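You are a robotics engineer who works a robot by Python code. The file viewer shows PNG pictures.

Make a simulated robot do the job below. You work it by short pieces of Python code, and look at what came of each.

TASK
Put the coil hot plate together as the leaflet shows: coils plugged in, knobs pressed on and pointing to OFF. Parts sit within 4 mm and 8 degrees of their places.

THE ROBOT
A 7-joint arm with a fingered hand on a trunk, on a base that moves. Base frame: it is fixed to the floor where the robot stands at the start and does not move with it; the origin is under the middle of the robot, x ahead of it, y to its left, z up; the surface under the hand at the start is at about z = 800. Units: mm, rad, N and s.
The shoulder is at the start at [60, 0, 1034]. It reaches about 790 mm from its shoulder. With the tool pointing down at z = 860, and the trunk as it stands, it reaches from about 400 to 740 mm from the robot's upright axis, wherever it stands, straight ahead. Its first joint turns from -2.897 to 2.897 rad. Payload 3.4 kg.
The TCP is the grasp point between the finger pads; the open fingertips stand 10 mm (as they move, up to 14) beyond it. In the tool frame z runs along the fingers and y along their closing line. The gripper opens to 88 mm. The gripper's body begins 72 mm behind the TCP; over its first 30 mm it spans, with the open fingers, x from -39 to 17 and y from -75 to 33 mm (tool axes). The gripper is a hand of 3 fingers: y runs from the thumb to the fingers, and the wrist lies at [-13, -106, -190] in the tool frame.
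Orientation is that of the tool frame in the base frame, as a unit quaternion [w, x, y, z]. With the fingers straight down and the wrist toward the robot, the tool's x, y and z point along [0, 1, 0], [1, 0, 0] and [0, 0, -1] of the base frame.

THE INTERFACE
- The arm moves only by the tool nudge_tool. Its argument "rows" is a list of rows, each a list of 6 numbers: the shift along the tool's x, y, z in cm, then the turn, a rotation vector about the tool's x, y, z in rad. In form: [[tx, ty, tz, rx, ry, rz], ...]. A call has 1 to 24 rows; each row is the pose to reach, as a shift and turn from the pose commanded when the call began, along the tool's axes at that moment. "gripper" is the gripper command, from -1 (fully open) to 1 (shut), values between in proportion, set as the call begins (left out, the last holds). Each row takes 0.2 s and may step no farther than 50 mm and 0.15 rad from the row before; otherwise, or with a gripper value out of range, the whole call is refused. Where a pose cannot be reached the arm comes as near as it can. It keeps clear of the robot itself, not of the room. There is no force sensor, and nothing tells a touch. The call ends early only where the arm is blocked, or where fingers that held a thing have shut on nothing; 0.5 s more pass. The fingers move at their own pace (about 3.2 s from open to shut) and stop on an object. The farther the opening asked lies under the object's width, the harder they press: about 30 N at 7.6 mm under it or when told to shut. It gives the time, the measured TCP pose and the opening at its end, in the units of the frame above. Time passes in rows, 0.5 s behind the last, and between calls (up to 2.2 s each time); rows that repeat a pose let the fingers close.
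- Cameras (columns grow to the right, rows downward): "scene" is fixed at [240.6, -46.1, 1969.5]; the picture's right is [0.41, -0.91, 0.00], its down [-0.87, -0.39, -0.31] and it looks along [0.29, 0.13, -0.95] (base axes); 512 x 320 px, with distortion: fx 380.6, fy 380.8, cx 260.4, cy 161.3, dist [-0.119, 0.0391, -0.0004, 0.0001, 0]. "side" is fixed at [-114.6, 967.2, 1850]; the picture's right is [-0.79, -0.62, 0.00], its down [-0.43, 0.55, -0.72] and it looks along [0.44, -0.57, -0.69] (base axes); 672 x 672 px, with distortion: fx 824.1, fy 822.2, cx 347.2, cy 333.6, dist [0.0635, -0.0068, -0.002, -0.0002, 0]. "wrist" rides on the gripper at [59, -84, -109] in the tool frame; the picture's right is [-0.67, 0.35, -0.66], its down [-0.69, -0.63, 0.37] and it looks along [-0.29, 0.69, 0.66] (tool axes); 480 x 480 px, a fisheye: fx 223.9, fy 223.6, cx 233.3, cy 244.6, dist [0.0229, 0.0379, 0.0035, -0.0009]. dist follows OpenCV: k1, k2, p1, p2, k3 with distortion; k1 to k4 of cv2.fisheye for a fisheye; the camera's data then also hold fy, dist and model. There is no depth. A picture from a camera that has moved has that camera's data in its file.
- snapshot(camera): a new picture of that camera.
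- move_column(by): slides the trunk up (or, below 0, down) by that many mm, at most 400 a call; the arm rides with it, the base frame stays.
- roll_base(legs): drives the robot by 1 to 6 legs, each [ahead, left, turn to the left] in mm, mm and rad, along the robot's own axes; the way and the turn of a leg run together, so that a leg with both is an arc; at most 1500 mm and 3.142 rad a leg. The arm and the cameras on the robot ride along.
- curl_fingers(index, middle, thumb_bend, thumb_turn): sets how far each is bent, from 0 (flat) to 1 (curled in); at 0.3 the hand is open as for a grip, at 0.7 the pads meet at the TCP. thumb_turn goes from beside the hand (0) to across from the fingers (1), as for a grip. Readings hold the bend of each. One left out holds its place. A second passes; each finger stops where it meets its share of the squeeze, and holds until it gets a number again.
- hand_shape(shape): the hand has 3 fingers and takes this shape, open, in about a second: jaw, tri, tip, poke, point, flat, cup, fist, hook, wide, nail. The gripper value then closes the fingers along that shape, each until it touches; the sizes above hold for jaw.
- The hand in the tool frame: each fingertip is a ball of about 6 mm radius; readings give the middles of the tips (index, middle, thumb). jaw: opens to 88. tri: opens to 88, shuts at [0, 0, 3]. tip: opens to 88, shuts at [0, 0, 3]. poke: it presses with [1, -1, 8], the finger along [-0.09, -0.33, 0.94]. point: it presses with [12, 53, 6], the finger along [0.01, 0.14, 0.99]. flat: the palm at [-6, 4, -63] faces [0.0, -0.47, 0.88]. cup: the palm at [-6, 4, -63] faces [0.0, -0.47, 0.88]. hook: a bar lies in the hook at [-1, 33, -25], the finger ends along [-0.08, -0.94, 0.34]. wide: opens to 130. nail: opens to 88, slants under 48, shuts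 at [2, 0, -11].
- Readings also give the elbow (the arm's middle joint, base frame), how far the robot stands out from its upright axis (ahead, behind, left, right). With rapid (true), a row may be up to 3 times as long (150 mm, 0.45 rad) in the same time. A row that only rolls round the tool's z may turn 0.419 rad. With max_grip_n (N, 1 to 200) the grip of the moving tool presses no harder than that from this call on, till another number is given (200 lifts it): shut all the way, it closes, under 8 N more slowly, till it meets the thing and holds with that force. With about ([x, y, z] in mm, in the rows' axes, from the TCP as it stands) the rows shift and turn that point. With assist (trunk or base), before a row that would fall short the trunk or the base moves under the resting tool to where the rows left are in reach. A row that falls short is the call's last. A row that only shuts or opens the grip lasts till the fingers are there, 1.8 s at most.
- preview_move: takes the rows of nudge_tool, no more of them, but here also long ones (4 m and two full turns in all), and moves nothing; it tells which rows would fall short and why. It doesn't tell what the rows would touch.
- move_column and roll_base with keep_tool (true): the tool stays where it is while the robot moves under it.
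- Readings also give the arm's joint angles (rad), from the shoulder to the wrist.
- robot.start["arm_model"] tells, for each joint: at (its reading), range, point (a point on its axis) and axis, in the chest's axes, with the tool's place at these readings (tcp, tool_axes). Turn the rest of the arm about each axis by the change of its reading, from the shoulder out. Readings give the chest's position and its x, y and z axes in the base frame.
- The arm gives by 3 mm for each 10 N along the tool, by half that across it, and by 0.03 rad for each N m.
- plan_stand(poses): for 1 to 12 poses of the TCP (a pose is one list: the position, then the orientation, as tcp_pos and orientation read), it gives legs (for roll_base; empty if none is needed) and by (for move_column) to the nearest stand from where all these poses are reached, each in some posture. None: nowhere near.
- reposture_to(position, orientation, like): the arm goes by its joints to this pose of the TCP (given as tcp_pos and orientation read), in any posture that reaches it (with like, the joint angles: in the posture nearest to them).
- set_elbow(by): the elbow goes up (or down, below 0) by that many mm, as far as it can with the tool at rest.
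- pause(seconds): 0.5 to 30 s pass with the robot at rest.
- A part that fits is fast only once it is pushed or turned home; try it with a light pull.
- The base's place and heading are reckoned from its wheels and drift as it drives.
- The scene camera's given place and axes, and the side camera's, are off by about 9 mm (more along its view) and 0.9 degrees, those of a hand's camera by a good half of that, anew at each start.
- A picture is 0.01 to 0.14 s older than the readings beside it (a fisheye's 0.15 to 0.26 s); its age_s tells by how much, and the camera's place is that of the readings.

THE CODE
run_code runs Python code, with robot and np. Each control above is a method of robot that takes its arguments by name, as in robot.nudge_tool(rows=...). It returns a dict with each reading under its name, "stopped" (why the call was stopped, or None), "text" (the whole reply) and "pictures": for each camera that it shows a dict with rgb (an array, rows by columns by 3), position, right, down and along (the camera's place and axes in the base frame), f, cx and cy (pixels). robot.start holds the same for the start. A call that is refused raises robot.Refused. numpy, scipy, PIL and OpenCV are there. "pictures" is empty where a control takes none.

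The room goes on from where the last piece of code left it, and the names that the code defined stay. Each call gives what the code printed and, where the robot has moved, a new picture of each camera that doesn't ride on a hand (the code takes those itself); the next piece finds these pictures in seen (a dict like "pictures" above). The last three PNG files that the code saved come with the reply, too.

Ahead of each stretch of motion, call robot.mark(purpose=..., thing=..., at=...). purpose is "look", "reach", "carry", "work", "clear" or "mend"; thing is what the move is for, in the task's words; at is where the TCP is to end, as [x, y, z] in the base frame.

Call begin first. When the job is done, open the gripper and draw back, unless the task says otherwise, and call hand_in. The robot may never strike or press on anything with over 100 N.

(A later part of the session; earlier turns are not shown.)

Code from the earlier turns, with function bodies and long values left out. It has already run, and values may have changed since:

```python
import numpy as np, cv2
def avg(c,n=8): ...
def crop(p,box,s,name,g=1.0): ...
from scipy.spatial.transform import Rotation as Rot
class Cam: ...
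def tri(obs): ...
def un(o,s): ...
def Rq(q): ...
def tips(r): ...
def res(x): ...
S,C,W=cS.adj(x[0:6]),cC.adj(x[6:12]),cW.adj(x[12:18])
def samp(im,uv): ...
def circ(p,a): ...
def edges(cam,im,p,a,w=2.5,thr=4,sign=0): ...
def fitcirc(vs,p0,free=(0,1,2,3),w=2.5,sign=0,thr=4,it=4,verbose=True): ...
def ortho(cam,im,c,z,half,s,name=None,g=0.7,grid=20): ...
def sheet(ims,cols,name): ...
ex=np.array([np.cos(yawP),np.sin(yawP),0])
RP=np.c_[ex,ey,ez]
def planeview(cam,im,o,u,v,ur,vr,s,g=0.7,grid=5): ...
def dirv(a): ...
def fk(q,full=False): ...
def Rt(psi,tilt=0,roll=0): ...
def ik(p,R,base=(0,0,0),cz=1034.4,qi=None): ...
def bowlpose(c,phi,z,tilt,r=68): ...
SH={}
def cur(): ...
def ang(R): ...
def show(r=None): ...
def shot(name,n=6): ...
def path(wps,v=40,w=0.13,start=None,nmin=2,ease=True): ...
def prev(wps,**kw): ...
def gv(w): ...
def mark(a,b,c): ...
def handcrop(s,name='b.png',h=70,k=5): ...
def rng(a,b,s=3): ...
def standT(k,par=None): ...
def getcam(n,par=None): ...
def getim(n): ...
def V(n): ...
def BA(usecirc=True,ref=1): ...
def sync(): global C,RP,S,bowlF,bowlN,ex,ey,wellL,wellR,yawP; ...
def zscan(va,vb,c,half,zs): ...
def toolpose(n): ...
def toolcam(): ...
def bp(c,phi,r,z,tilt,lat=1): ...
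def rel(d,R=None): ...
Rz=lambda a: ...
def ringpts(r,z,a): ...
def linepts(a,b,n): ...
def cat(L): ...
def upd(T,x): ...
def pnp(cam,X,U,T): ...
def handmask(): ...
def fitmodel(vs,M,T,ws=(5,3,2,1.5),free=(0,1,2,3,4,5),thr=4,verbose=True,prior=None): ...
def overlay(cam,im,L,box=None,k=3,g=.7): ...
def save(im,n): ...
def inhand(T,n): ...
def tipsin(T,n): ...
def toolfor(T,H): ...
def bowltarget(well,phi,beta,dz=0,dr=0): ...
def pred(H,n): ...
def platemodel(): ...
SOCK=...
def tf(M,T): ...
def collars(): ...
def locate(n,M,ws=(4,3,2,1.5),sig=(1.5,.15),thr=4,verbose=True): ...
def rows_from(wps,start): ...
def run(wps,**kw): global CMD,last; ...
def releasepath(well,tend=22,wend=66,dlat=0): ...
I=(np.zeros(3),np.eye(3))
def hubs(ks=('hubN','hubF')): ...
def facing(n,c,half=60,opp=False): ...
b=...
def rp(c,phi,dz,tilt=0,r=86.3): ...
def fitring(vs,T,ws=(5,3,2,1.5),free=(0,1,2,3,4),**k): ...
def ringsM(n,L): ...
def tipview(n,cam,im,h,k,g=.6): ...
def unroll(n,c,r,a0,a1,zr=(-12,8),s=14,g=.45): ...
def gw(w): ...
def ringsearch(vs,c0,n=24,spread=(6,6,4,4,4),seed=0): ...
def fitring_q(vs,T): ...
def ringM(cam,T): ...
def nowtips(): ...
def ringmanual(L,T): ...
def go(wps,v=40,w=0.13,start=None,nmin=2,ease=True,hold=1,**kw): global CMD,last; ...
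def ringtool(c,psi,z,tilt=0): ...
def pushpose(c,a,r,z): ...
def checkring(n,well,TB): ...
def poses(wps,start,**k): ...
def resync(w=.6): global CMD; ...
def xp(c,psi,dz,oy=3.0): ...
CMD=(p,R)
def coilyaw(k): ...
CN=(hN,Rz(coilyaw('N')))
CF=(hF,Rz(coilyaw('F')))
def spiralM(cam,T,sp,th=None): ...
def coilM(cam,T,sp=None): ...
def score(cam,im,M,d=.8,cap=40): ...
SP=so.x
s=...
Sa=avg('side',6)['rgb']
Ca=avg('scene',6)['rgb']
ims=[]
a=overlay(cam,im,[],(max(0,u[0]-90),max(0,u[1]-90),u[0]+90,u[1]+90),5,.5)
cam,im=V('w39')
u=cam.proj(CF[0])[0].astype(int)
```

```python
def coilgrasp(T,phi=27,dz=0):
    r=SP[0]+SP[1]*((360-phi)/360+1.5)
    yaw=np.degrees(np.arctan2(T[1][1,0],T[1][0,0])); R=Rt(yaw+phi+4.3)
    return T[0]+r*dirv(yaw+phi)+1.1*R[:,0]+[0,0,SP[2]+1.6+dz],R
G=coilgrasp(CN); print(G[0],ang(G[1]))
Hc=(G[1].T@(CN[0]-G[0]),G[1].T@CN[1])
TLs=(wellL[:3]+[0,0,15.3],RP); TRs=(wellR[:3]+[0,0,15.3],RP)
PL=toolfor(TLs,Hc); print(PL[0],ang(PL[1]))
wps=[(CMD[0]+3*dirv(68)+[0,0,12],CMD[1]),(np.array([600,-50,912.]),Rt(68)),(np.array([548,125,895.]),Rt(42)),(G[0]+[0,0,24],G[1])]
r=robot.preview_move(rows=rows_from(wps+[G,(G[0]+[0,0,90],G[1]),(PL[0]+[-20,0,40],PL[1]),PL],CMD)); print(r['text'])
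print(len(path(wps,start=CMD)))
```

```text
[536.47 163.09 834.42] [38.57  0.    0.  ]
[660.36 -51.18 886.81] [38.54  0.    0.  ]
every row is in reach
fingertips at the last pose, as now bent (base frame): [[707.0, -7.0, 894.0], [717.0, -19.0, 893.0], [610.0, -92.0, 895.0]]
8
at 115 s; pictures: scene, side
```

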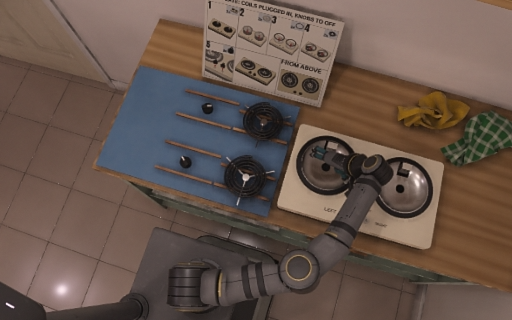

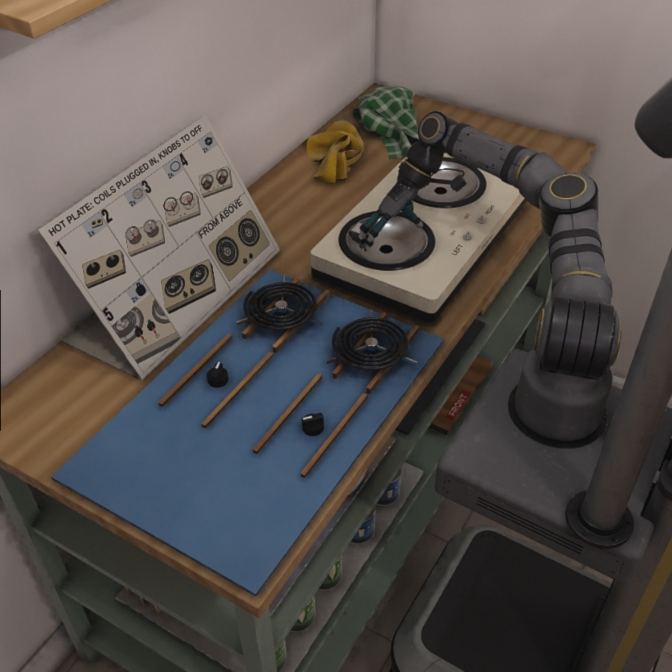

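```python
resync(.5)
mark('reach','coil',G[0])
wps=[(CMD[0]+3*dirv(68)+[0,0,16],CMD[1]),(np.array([600,-50,912.]),Rt(68)),(np.array([548,125,895.]),Rt(42)),(G[0]+[0,0,24],G[1])]
go(wps,v=32,hold=2,gripper=gw(54))
s=shot('w44',4); n='w44'
cam,im=V(n); print(toolpose(n)[0],ang(toolpose(n)[1]))
T=fitmodel([V(n)],coilM(cam,CN),CN,free=(0,1,2)); print(T[0]-CN[0]); print(tipsin(T,n))
save(overlay(cam,im,[(coilM(cam,T),T)],None,2),'a.png'); handcrop(s)
```

```text
t 117.2 tcp [536.  163.1 855.5] ang [38.56  0.21 -0.1 ] w 52.9 stop None
  q [ 1.32  0.67  1.24  2.25 -0.72  0.22 -0.2 ] tips [[4.9, 33.1, 2.3], [-9.3, 33.3, 2.9], [0.9, -34.0, 1.5]] bend [0.46 0.46 0.47 0.99] chest [  91.9  104.  1034. ]
[536.72 163.74 858.13] [38.44  0.07 -0.04]
fit [492.68 134.16 833.52] ypr [7.27 0.   0.  ] n [154] med 0.3
[-0.95  1.58 -0.04]
[[85.99 31.63 22.26]
 [87.24 22.26 21.67]
 [19.17 21.22 23.15]]
origin [271 253] scale 5
origin [198 113] scale 8.13953488372093
at 117 s; pictures: scene, side, a.png, b.png
```

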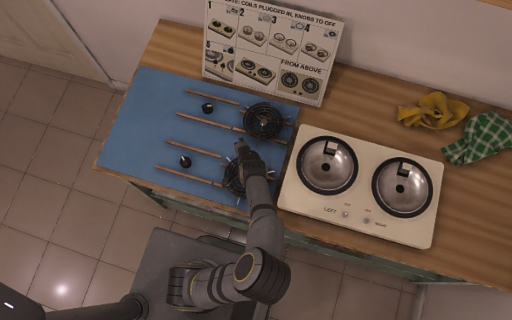

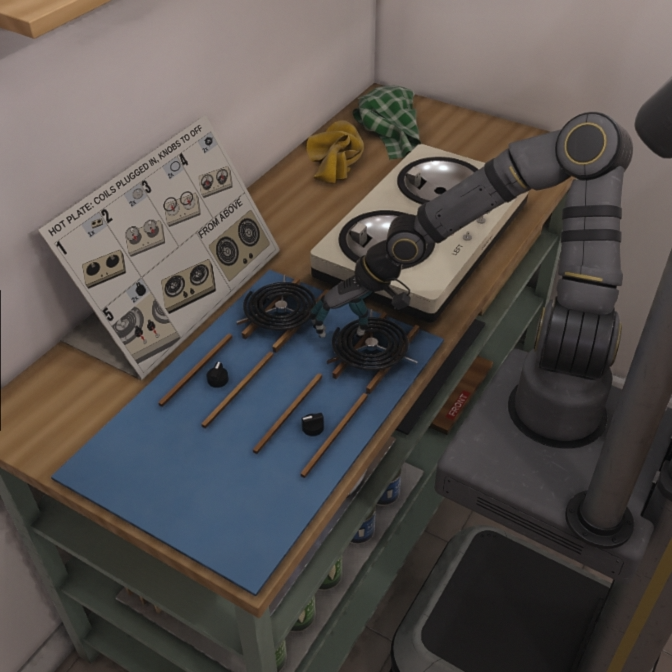

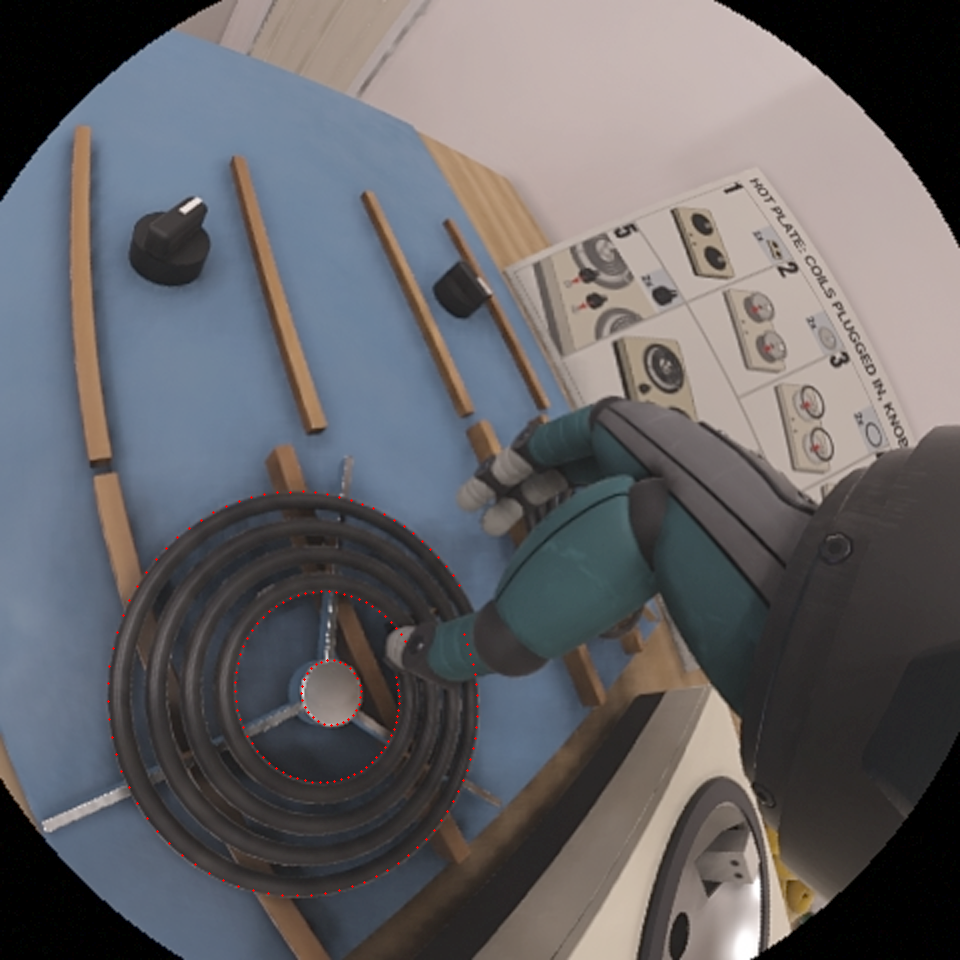

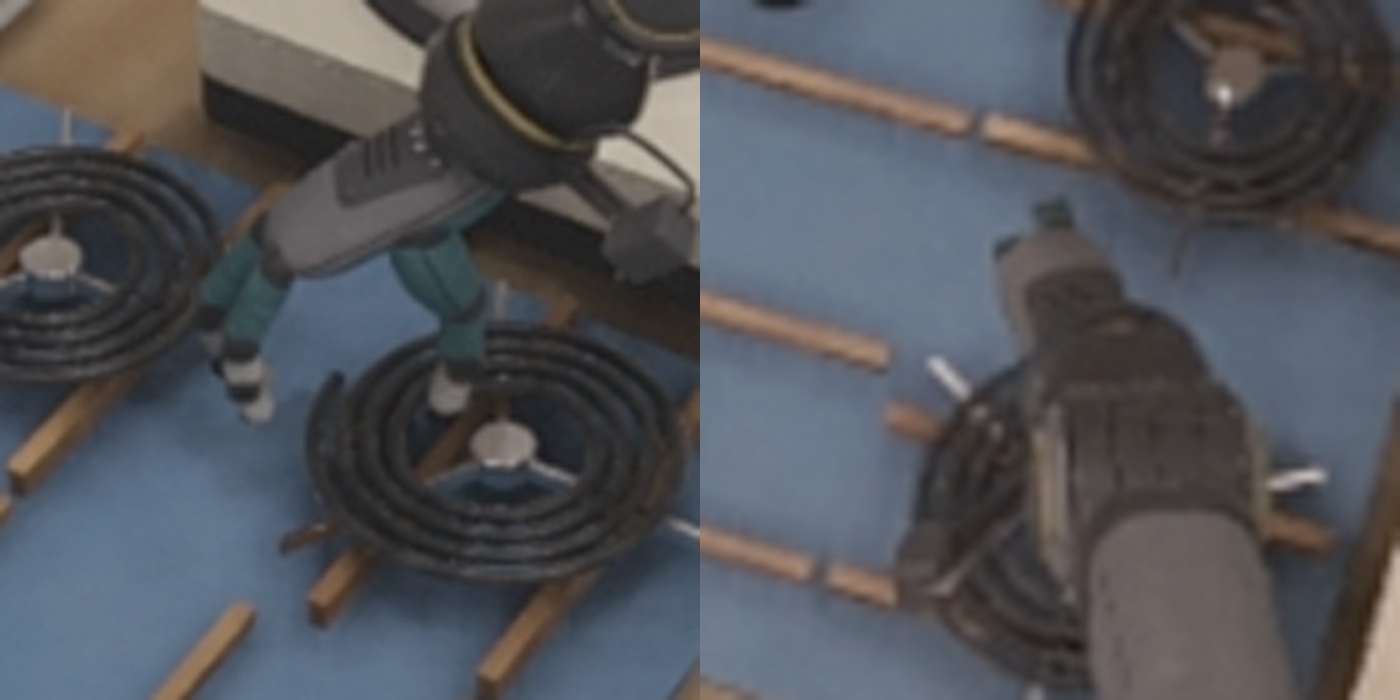

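```python
Sa=avg('side',6)['rgb'];Ca=avg('scene',6)['rgb']
Tq=ringsearch([(S,Sa),(C,Ca)],(wellL[:3]+[0,0,4.5],np.eye(3)),n=10,spread=(3,3,1,1,1)); print('ringL',(Tq[0]-wellL[:3])@RP,Rot.from_matrix(Tq[1]).as_euler('ZYX',degrees=True))
Tq2=ringsearch([(S,Sa),(C,Ca)],(wellR[:3]+[0,0,4.5],np.eye(3)),n=10,spread=(3,3,1,1,1)); print('ringR',(Tq2[0]-wellR[:3])@RP,Rot.from_matrix(Tq2[1]).as_euler('ZYX',degrees=True))
C_rings=Ca.copy(); S_rings=Sa.copy()
d=np.r_[(T[0]-CN[0])[:2],0]+0.8*dirv(34)+[0,0,-23.7]
tgt=(CMD[0]+d,CMD[1]@Rot.from_euler('X',-2.5,degrees=True).as_matrix())
mark('reach','coil',tgt[0])
go([(CMD[0]+d*[1,1,.45],tgt[1]),tgt],v=10,hold=1)
s=shot('w45',4); n='w45'
cam,im=V(n); print(toolpose(n)[0],ang(toolpose(n)[1]))
T=fitmodel([V(n)],coilM(cam,CN),CN,free=(0,1,2)); print(T[0]-CN[0]); print(tipsin(T,n))
Tf=fitmodel([(S,s['S'])],coilM(S,CN),CN,ws=(2,1.5),free=(0,1)); print(Tf[0]-CN[0])
sheet([overlay(cam,im,[(coilM(cam,T),T)],(20,180,300,460),3),tipview(n,S,s['S'],50,8)],2,'a.png')
```

```text
0.662810237754407
0.6638320202837255
fit [618.48 -81.05 875.51] ypr [0.   0.13 0.11] n [173, 238] med 0.21
ringL [1.05 0.5  4.86] [0.   0.13 0.11]
fit [ 645.66 -312.75  874.69] ypr [-0.   -0.12  0.04] n [159, 239] med 0.11
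ringR [-1.2   0.62  4.07] [-0.   -0.12  0.04]
t 118.2 tcp [536.  167.6 833.8] ang [38.56 -2.46 -0.09] w 53.2 stop None
  q [ 1.23  0.67  1.1   2.28 -0.76  0.07 -0.19] tips [[4.9, 33.1, 2.3], [-9.3, 33.3, 2.9], [0.9, -34.0, 1.5]] bend [0.46 0.46 0.46 0.99] chest [  91.9  103.9 1034. ]
[535.12 166.88 832.71] [38.52 -2.56 -0.16]
fit [493.23 132.15 832.25] ypr [7.27 0.   0.  ] n [148] med 0.28
[-0.4  -0.42 -1.32]
[[87.78 35.16 -0.37]
 [88.18 25.9  -0.92]
 [20.6  36.75 -2.56]]
fit [494.07 132.12 833.57] ypr [7.27 0.   0.  ] n [125] med 0.29
[ 0.45 -0.46  0.  ]
at 118 s; pictures: scene, side, a.png
```

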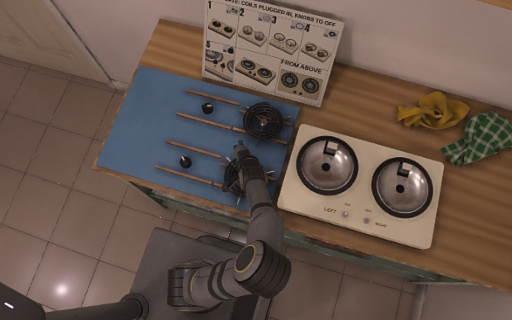

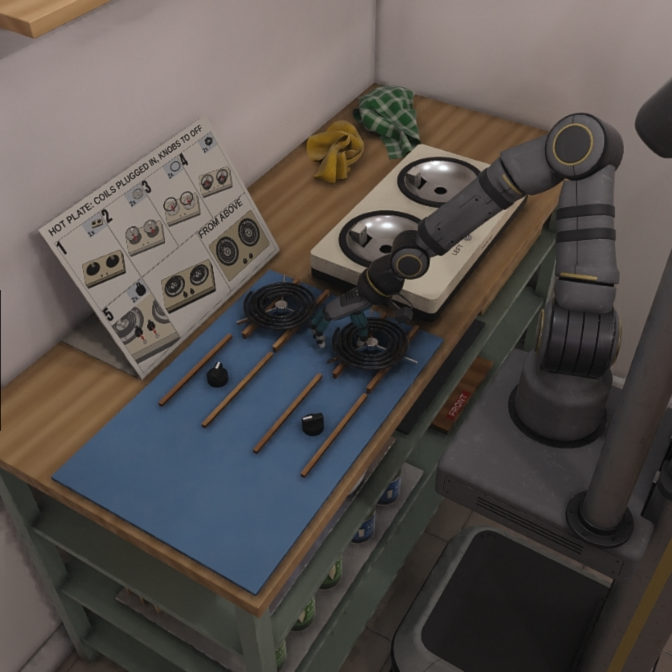

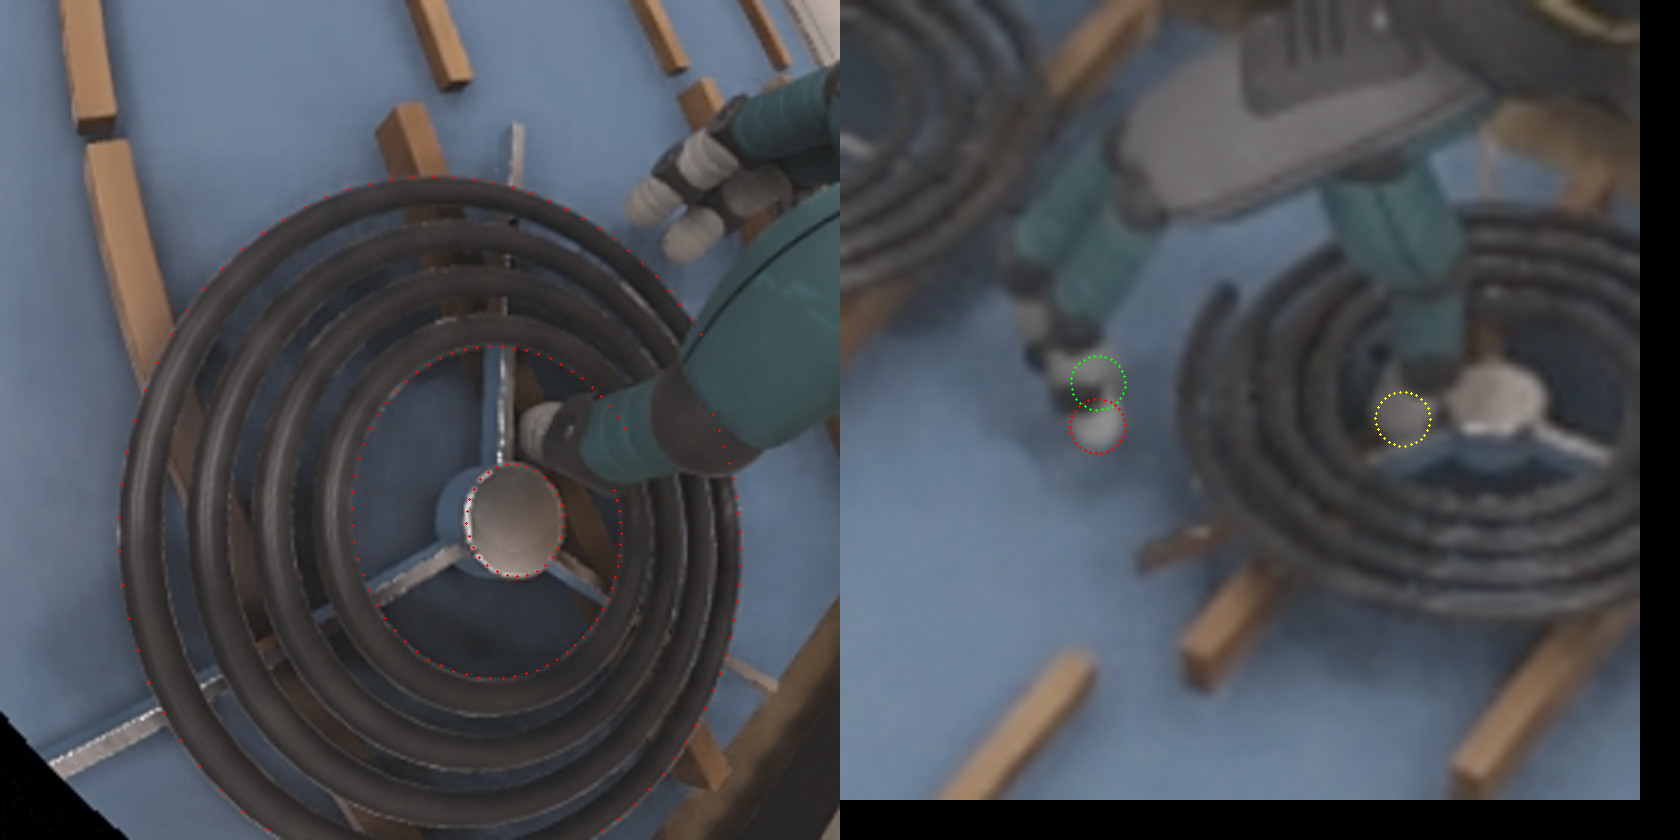

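```python
tgt=(CMD[0]+CMD[1]@np.array([-1.5,-1.0,0]),CMD[1])
mark('reach','coil',tgt[0])
run([tgt]*5,gripper=1.0,max_grip_n=18)
def coilcheck(n,T0,free=(0,1,2,3,4,5),pic=True):
    s=shot(n,4); cam,im=V(n); print(toolpose(n)[0],ang(toolpose(n)[1]))
    T=fitmodel([V(n)],coilM(cam,T0),T0,free=[f for f in free if f!=5]); print('d',(T[0]-T0[0])@RP); print(tipsin(T,n))
    if pic: sheet([overlay(cam,im,[(coilM(cam,T),T)],(20,180,300,480),3),tipview(n,S,s['S'],60,7)],2,'a.png')
    return T
T=coilcheck('w46',CN)
```

```text
t 120.0 tcp [535.6 163.9 832.5] ang [38.57 -2.51 -0.19] w 34.2 stop None
  q [ 1.24  0.67  1.1   2.28 -0.76  0.08 -0.19] tips [[4.6, 16.8, 2.7], [-10.1, 18.8, 2.4], [0.8, -32.6, 3.3]] bend [0.6 0.6 0.5 1. ] chest [  91.8  103.9 1034. ]
[535.13 163.97 831.82] [38.64 -2.43 -0.27]
fit [491.82 130.08 832.69] ypr [ 7.27 -0.07  0.09] n [148] med 0.21
d [-2.1  -2.24 -0.88]
[[72.   34.57 -3.02]
 [74.64 23.14 -2.56]
 [22.55 31.9  -5.59]]
at 120 s; pictures: scene, side, a.png
```

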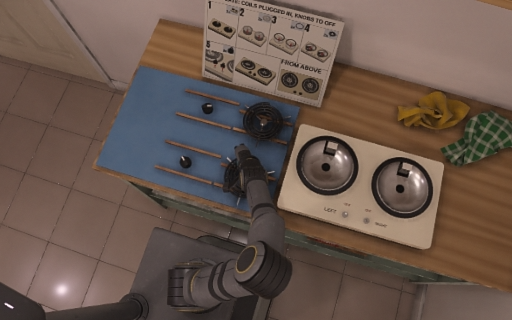

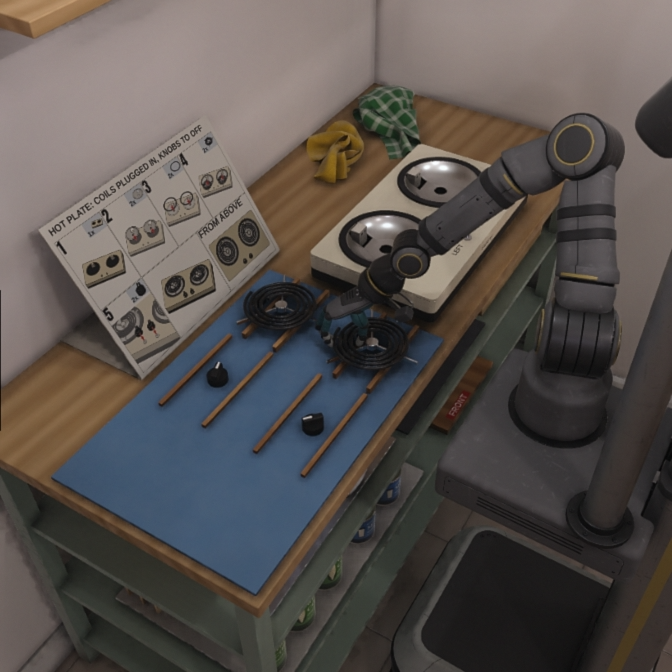

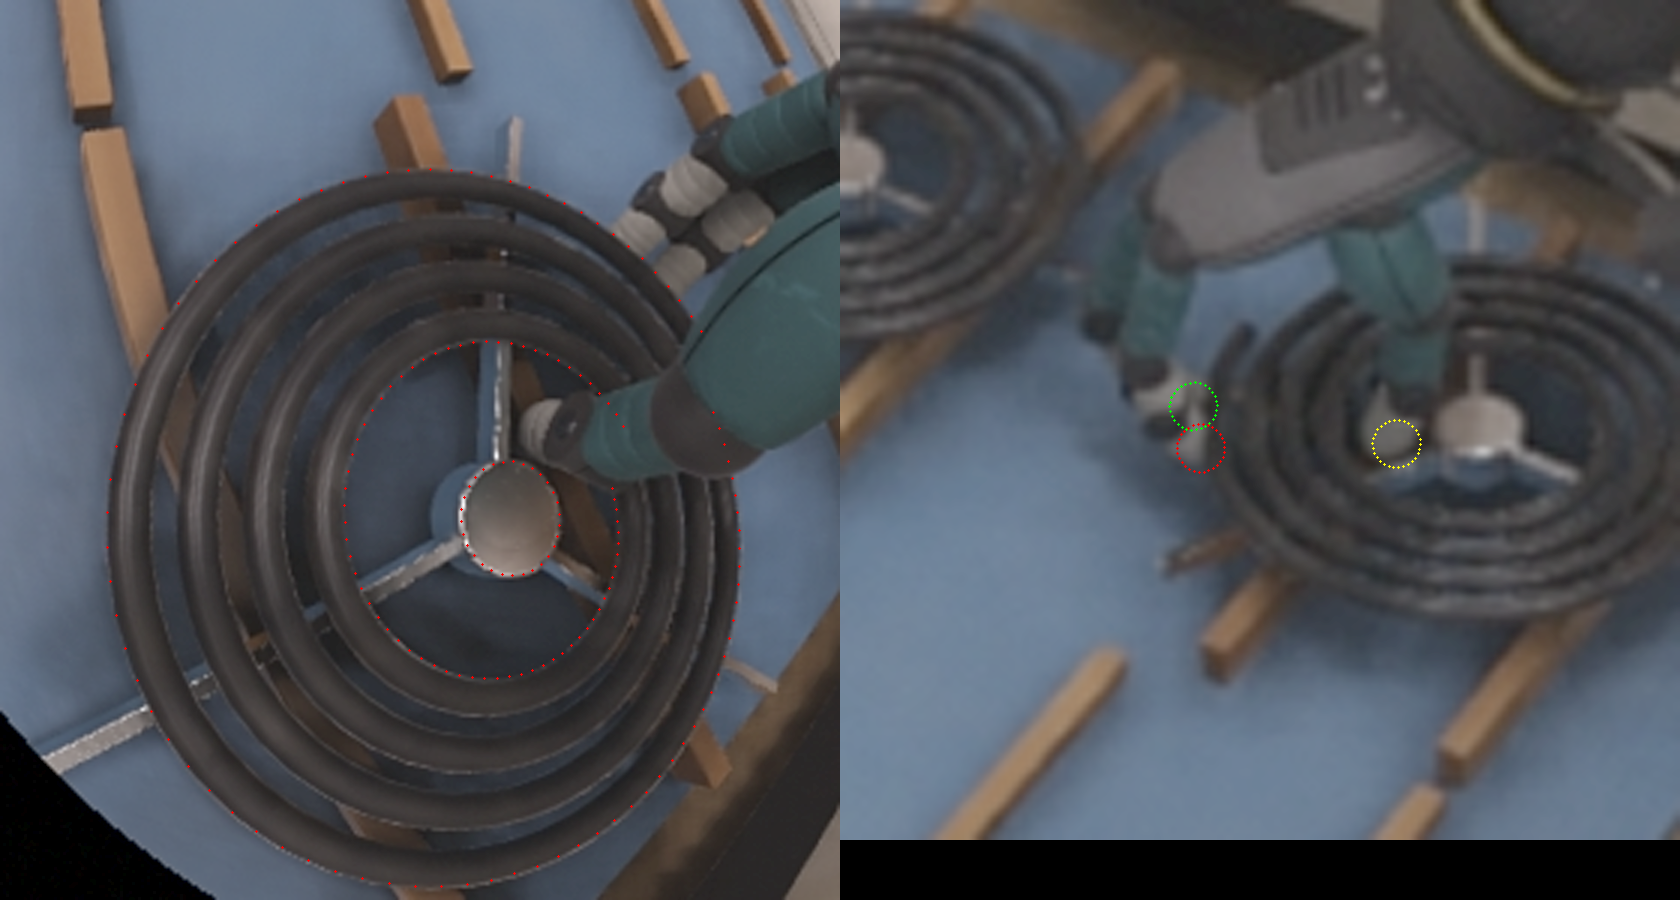

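```python
H1=inhand(T,'w46'); print(H1[0])
PL=toolfor((TLs[0]-20*ex,RP),H1)
mark('carry','coil',PL[0])
go([rel([0,0,30])],v=9,hold=1)
s=shot('w47',4)
T=coilcheck('w47',pred(H1,'w47'))
print(s['r']['text'][:200])
```

```text
[  0.56 -54.91  -3.2 ]
t 121.4 tcp [535.3 162.6 862.6] ang [38.52 -2.77 -0.19] w 31.1 stop None
  q [ 1.39  0.68  1.28  2.28 -0.72  0.18 -0.22] tips [[4.6, 16.8, 2.7], [-8.4, 17.5, 3.0], [0.7, -32.0, 2.8]] bend [0.6  0.6  0.51 0.99] chest [  92.   103.9 1034. ]
[536.46 163.39 863.45] [38.53 -2.71 -0.28]
fit [492.25 130.52 861.76] ypr [ 7.14 -2.83  0.85] n [161] med 0.3
d [-0.7   1.04 -2.3 ]
[[71.92 33.59 -3.79]
 [73.28 23.36 -4.2 ]
 [23.09 28.65 -3.79]]
time_s: 121.4
tcp_pos: [535.3, 162.6, 862.6]
orientation: [0.012, 0.434, 0.9, 0.021]
grip_width: 31.1
shape: wide
bend: [0.6, 0.6, 0.51, 0.99]
fingertips: [[4.6, 16.8, 2.7], [-8.4, 17.5, 3.0], [0.7, -
at 121 s; pictures: scene, side, a.png
```

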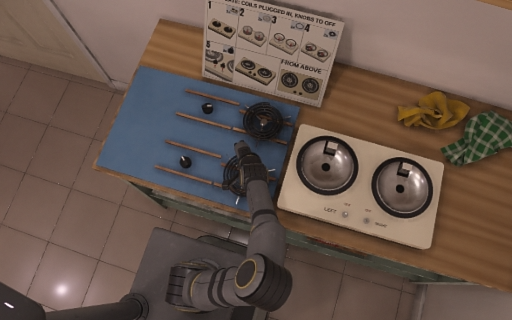

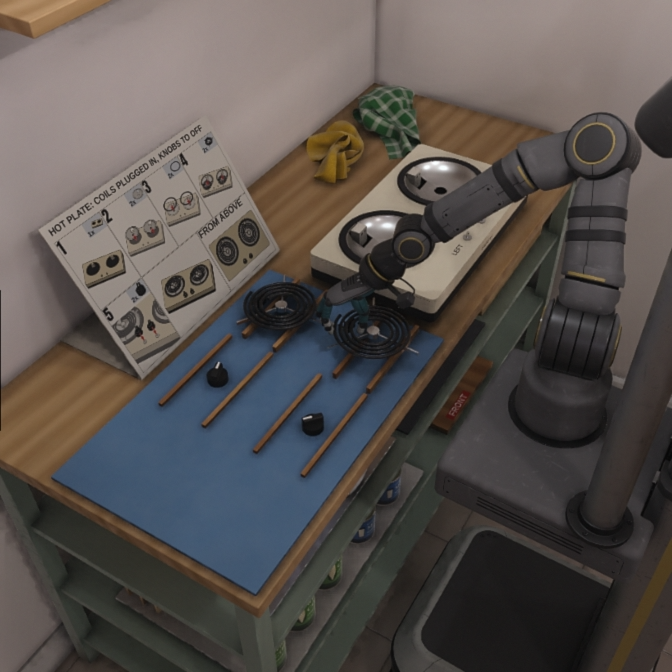

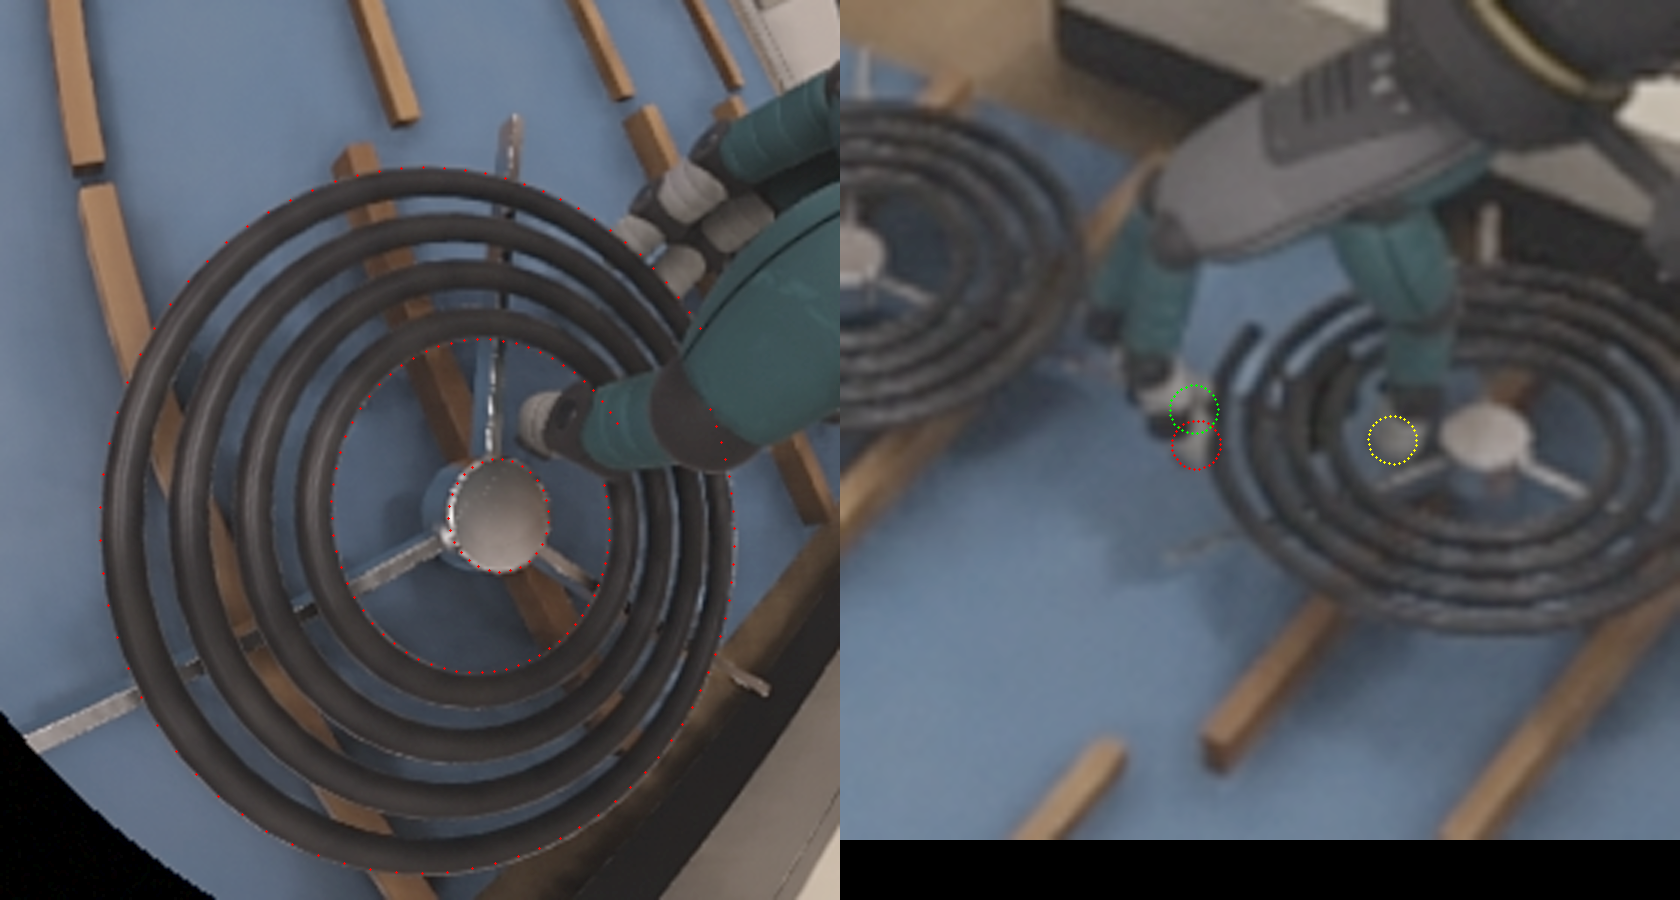

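```python
H1=inhand(T,'w47'); resync(.5)
P1=toolfor((TLs[0]-21*ex+[0,0,16],RP),H1); print(P1[0],ang(P1[1]))
mark('carry','coil',P1[0]-[0,0,16])
wps=[(CMD[0]+[2,-6,42],CMD[1]),(np.array([575,85,925.]),P1[1]),(P1[0]+[-8,16,18],P1[1]),P1]
go(wps,v=24,hold=2)
s=shot('w48',4)
T=coilcheck('w48',pred(H1,'w48'),pic=False); print(inhand(T,'w48')[0],H1[0])
cam,im=V('w48'); save(overlay(cam,im,[(coilM(cam,T),T),(ringM(cam,Tq),Tq),(SOCK,(wellL[:3],RP))],None,2),'a.png'); handcrop(s)
```

```text
[640.84 -51.39 900.87] [38.6   0.16  0.47]
t 124.4 tcp [642.3 -49.8 901.5] ang [38.82  0.14  0.57] w 29.4 stop None
  q [ 1.38  1.2   1.34  1.39 -0.7   0.94 -0.8 ] tips [[4.9, 16.8, 4.5], [-10.1, 17.0, 3.1], [0.6, -31.0, 2.1]] bend [0.6  0.6  0.53 1.  ] chest [  92.5  104.1 1033.2]
[642.38 -50.57 901.51] [38.69  0.18  0.42]
fit [599.2  -84.86 903.2 ] ypr [ 7.33  0.05 -1.01] n [140] med 0.33
d [ 0.77 -1.39  0.58]
[[72.15 35.17 -5.41]
 [72.9  23.29 -4.34]
 [24.18 32.41 -3.43]]
[  0.24 -55.15  -1.51] [  1.82 -55.07  -0.92]
origin [297 151] scale 5
origin [279 105] scale 8.13953488372093
at 124 s; pictures: scene, side, a.png, b.png
```

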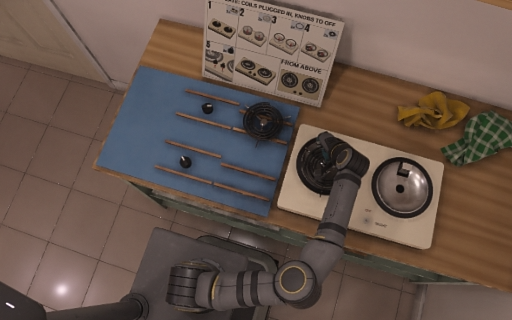

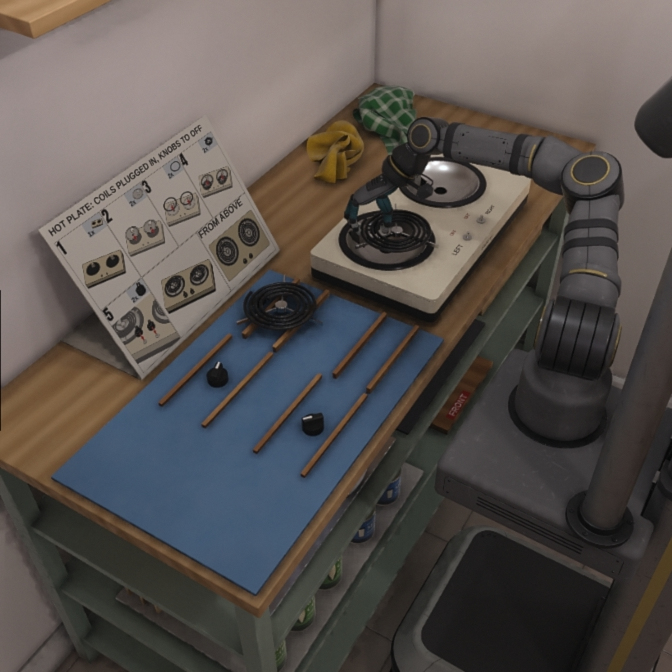

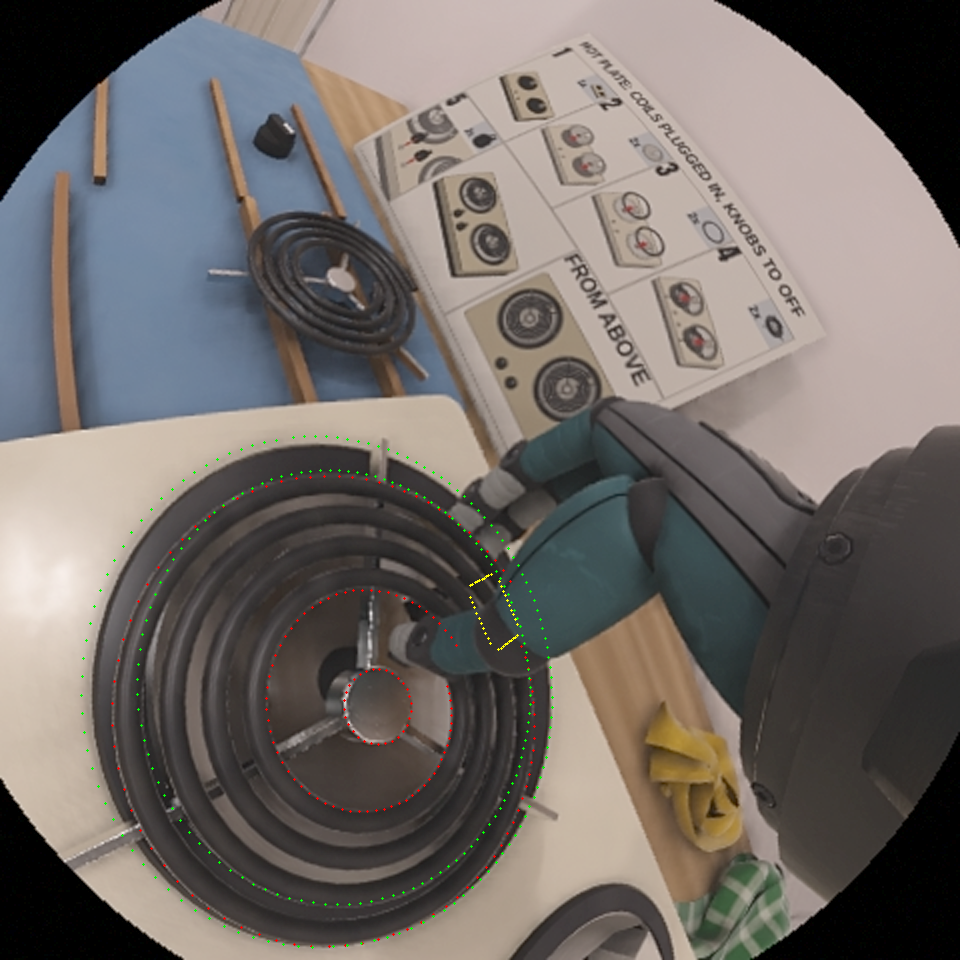

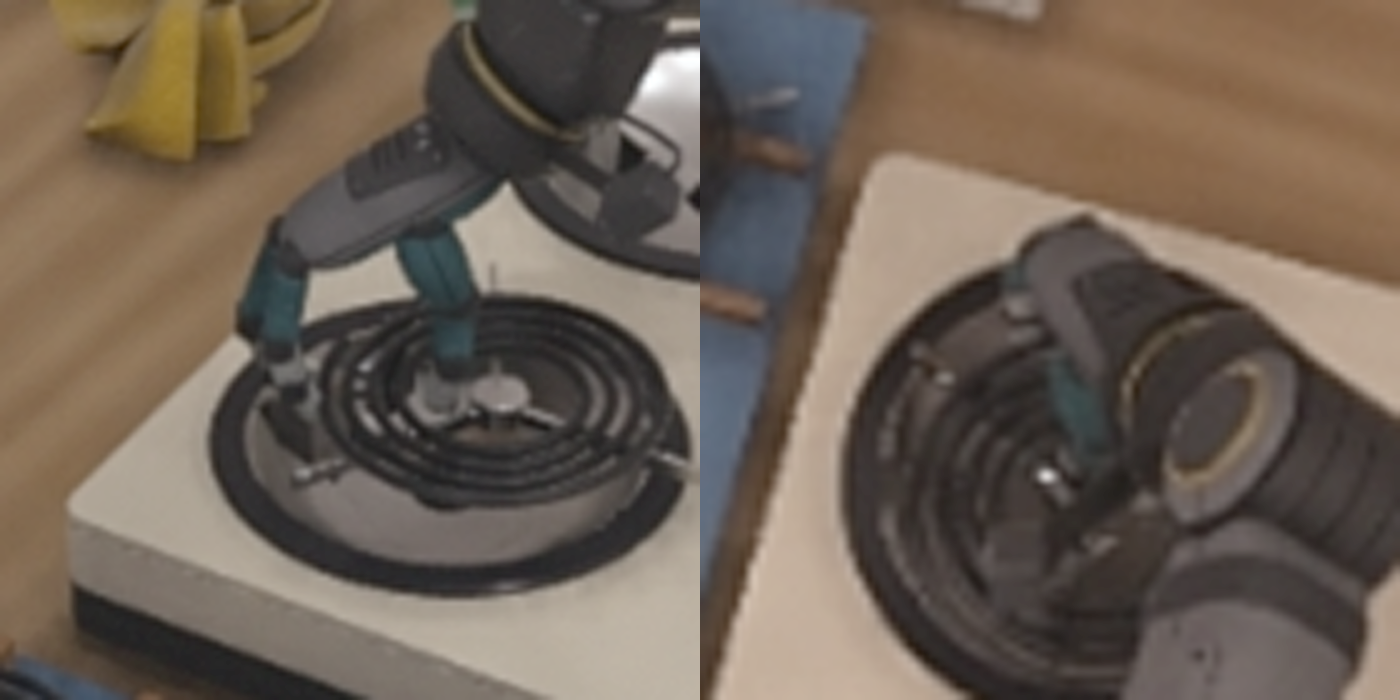

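```python
def armstrips(n,T,z=-4):
    cam,im=V(n) if isinstance(n,str) else n; L=[]
    for a in (60,180,-60):
        L.append(planeview(cam,im,T[0]+z*T[1][:,2],T[1]@dirv(a),T[1]@dirv(a+90),(5,100),(-10,10),8,g=.7,grid=5))
    return np.vstack(L)
T45=fitmodel([V('w45')],coilM(getcam('w45'),CN),CN,free=(0,1,2))
n='w48'; H1=inhand(T,n)
sheet([armstrips('w45',T45),armstrips(n,T)],2,'a.png')
```

```text
fit [493.23 132.15 832.25] ypr [7.27 0.   0.  ] n [148] med 0.28
at 124 s; pictures: a.png
```

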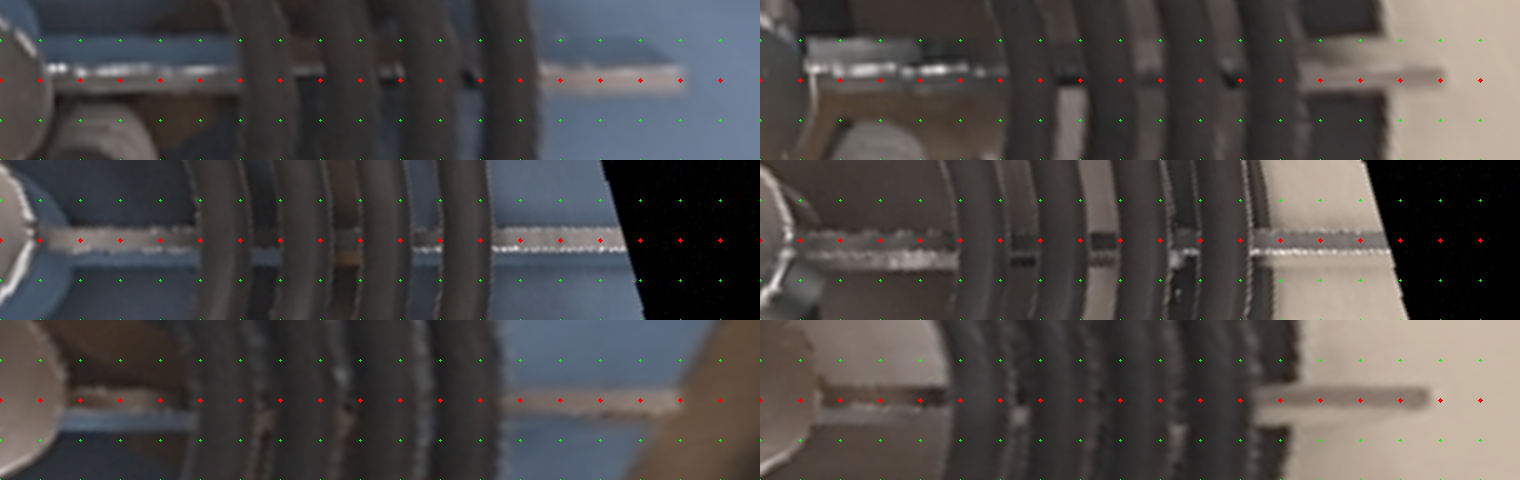

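```python
ringL=np.r_[Tq[0][:2],wellL[2]+4.5]; ringR=np.r_[Tq2[0][:2],wellR[2]+4.4]
def outerM(n,c):
    cam=getcam(n); d=cam.pos-c; a=rng(0,360,2); nn=np.c_[np.cos(np.radians(a)),np.sin(np.radians(a))]; fo=(nn@d[:2]-93)*4.4+2*d[2]
    return tf(cat([ringpts(94,-4.4,a[fo>0]),ringpts(92,0,a[fo<=0])]),(c,np.eye(3)))
def unocc(M,n,T,r=73):
    cam=getcam(n) if isinstance(n,str) else n; o=(cam.pos-T[0])@T[1]; X=(M[0]-T[0])@T[1]; k=o[2]/(o[2]-X[:,2]); Y=o+(X-o)*k[:,None]
    th=(-np.degrees(np.arctan2(Y[:,1],Y[:,0])))%360; ok=np.hypot(Y[:,0],Y[:,1])>SP[0]+SP[1]*(3+th/360)+5.5
    return M[0][ok],M[1][ok]
def armM(cam,T):
    d=(cam.pos-T[0])@T[1]; L=[]
    for a in (60,180,-60):
        sg=-np.sign(d@dirv(a+90)); o=sg*1.5*dirv(a+90)+[0,0,-4]; L.append(linepts(73*dirv(a)+o,90*dirv(a)+o,10))
    return cat(L)
def rep(T,Ts,nm=''):
    tip=T[0]+T[1]@[68.2,0,-17.7]; t0=Ts[0]+RP@[68.2,0,-17.7]
    print(nm,'hub',(T[0]-Ts[0])@RP,'tip',(tip-t0)@RP,'ypr',Rot.from_matrix(RP.T@T[1]).as_euler('ZYX',degrees=True),'armz',np.array([(T[0]+T[1]@(85*dirv(a))-Ts[0])[2] for a in (60,180,-60)]))
M=cat([unocc(outerM(n,ringL),n,T),ringsM(n,[ringR]),tf(coilM(getcam(n),CF),CF)])
locate(n,M,ws=(6,4,3,2,1.5),sig=(2,.2))
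T=pred(H1,n); rep(T,TLs,'wrist')
Sa=avg('side',4)['rgb'];Ca=avg('scene',4)['rgb']
Tf=fitmodel([(S,Sa,coilM(S,T))],None,T,ws=(2,1.5),free=(0,1)); rep(Tf,TLs,'side')
cam,im=V(n); sheet([overlay(cam,im,[(coilM(cam,T),T),(M,I),(armM(cam,T),T)],(20,80,360,480),2.5),overlay(S,Sa,[(coilM(S,Tf),Tf)],(330,185,450,280),8)],2,'a.png')
```

```text
loc w48 [-0.39 -2.27 -3.02  0.09  0.05 -0.04] n 319 med 0.19 tcp [640.25 -48.82 904.27] [38.75  0.1   0.39]
wrist hub [-20.42   1.1   19.91] tip [-20.41   0.97  19.95] ypr [ 0.15 -0.03 -0.99] armz [18.66 19.87 21.21]
0.6028920797770856
0.6031192726273825
fit [596.02 -81.17 905.87] ypr [ 7.39 -0.03 -0.99] n [161] med 0.26
side hub [-21.25   3.21  19.91] tip [-21.24   3.08  19.95] ypr [ 0.15 -0.03 -0.99] armz [18.66 19.87 21.21]
at 124 s; pictures: a.png
```

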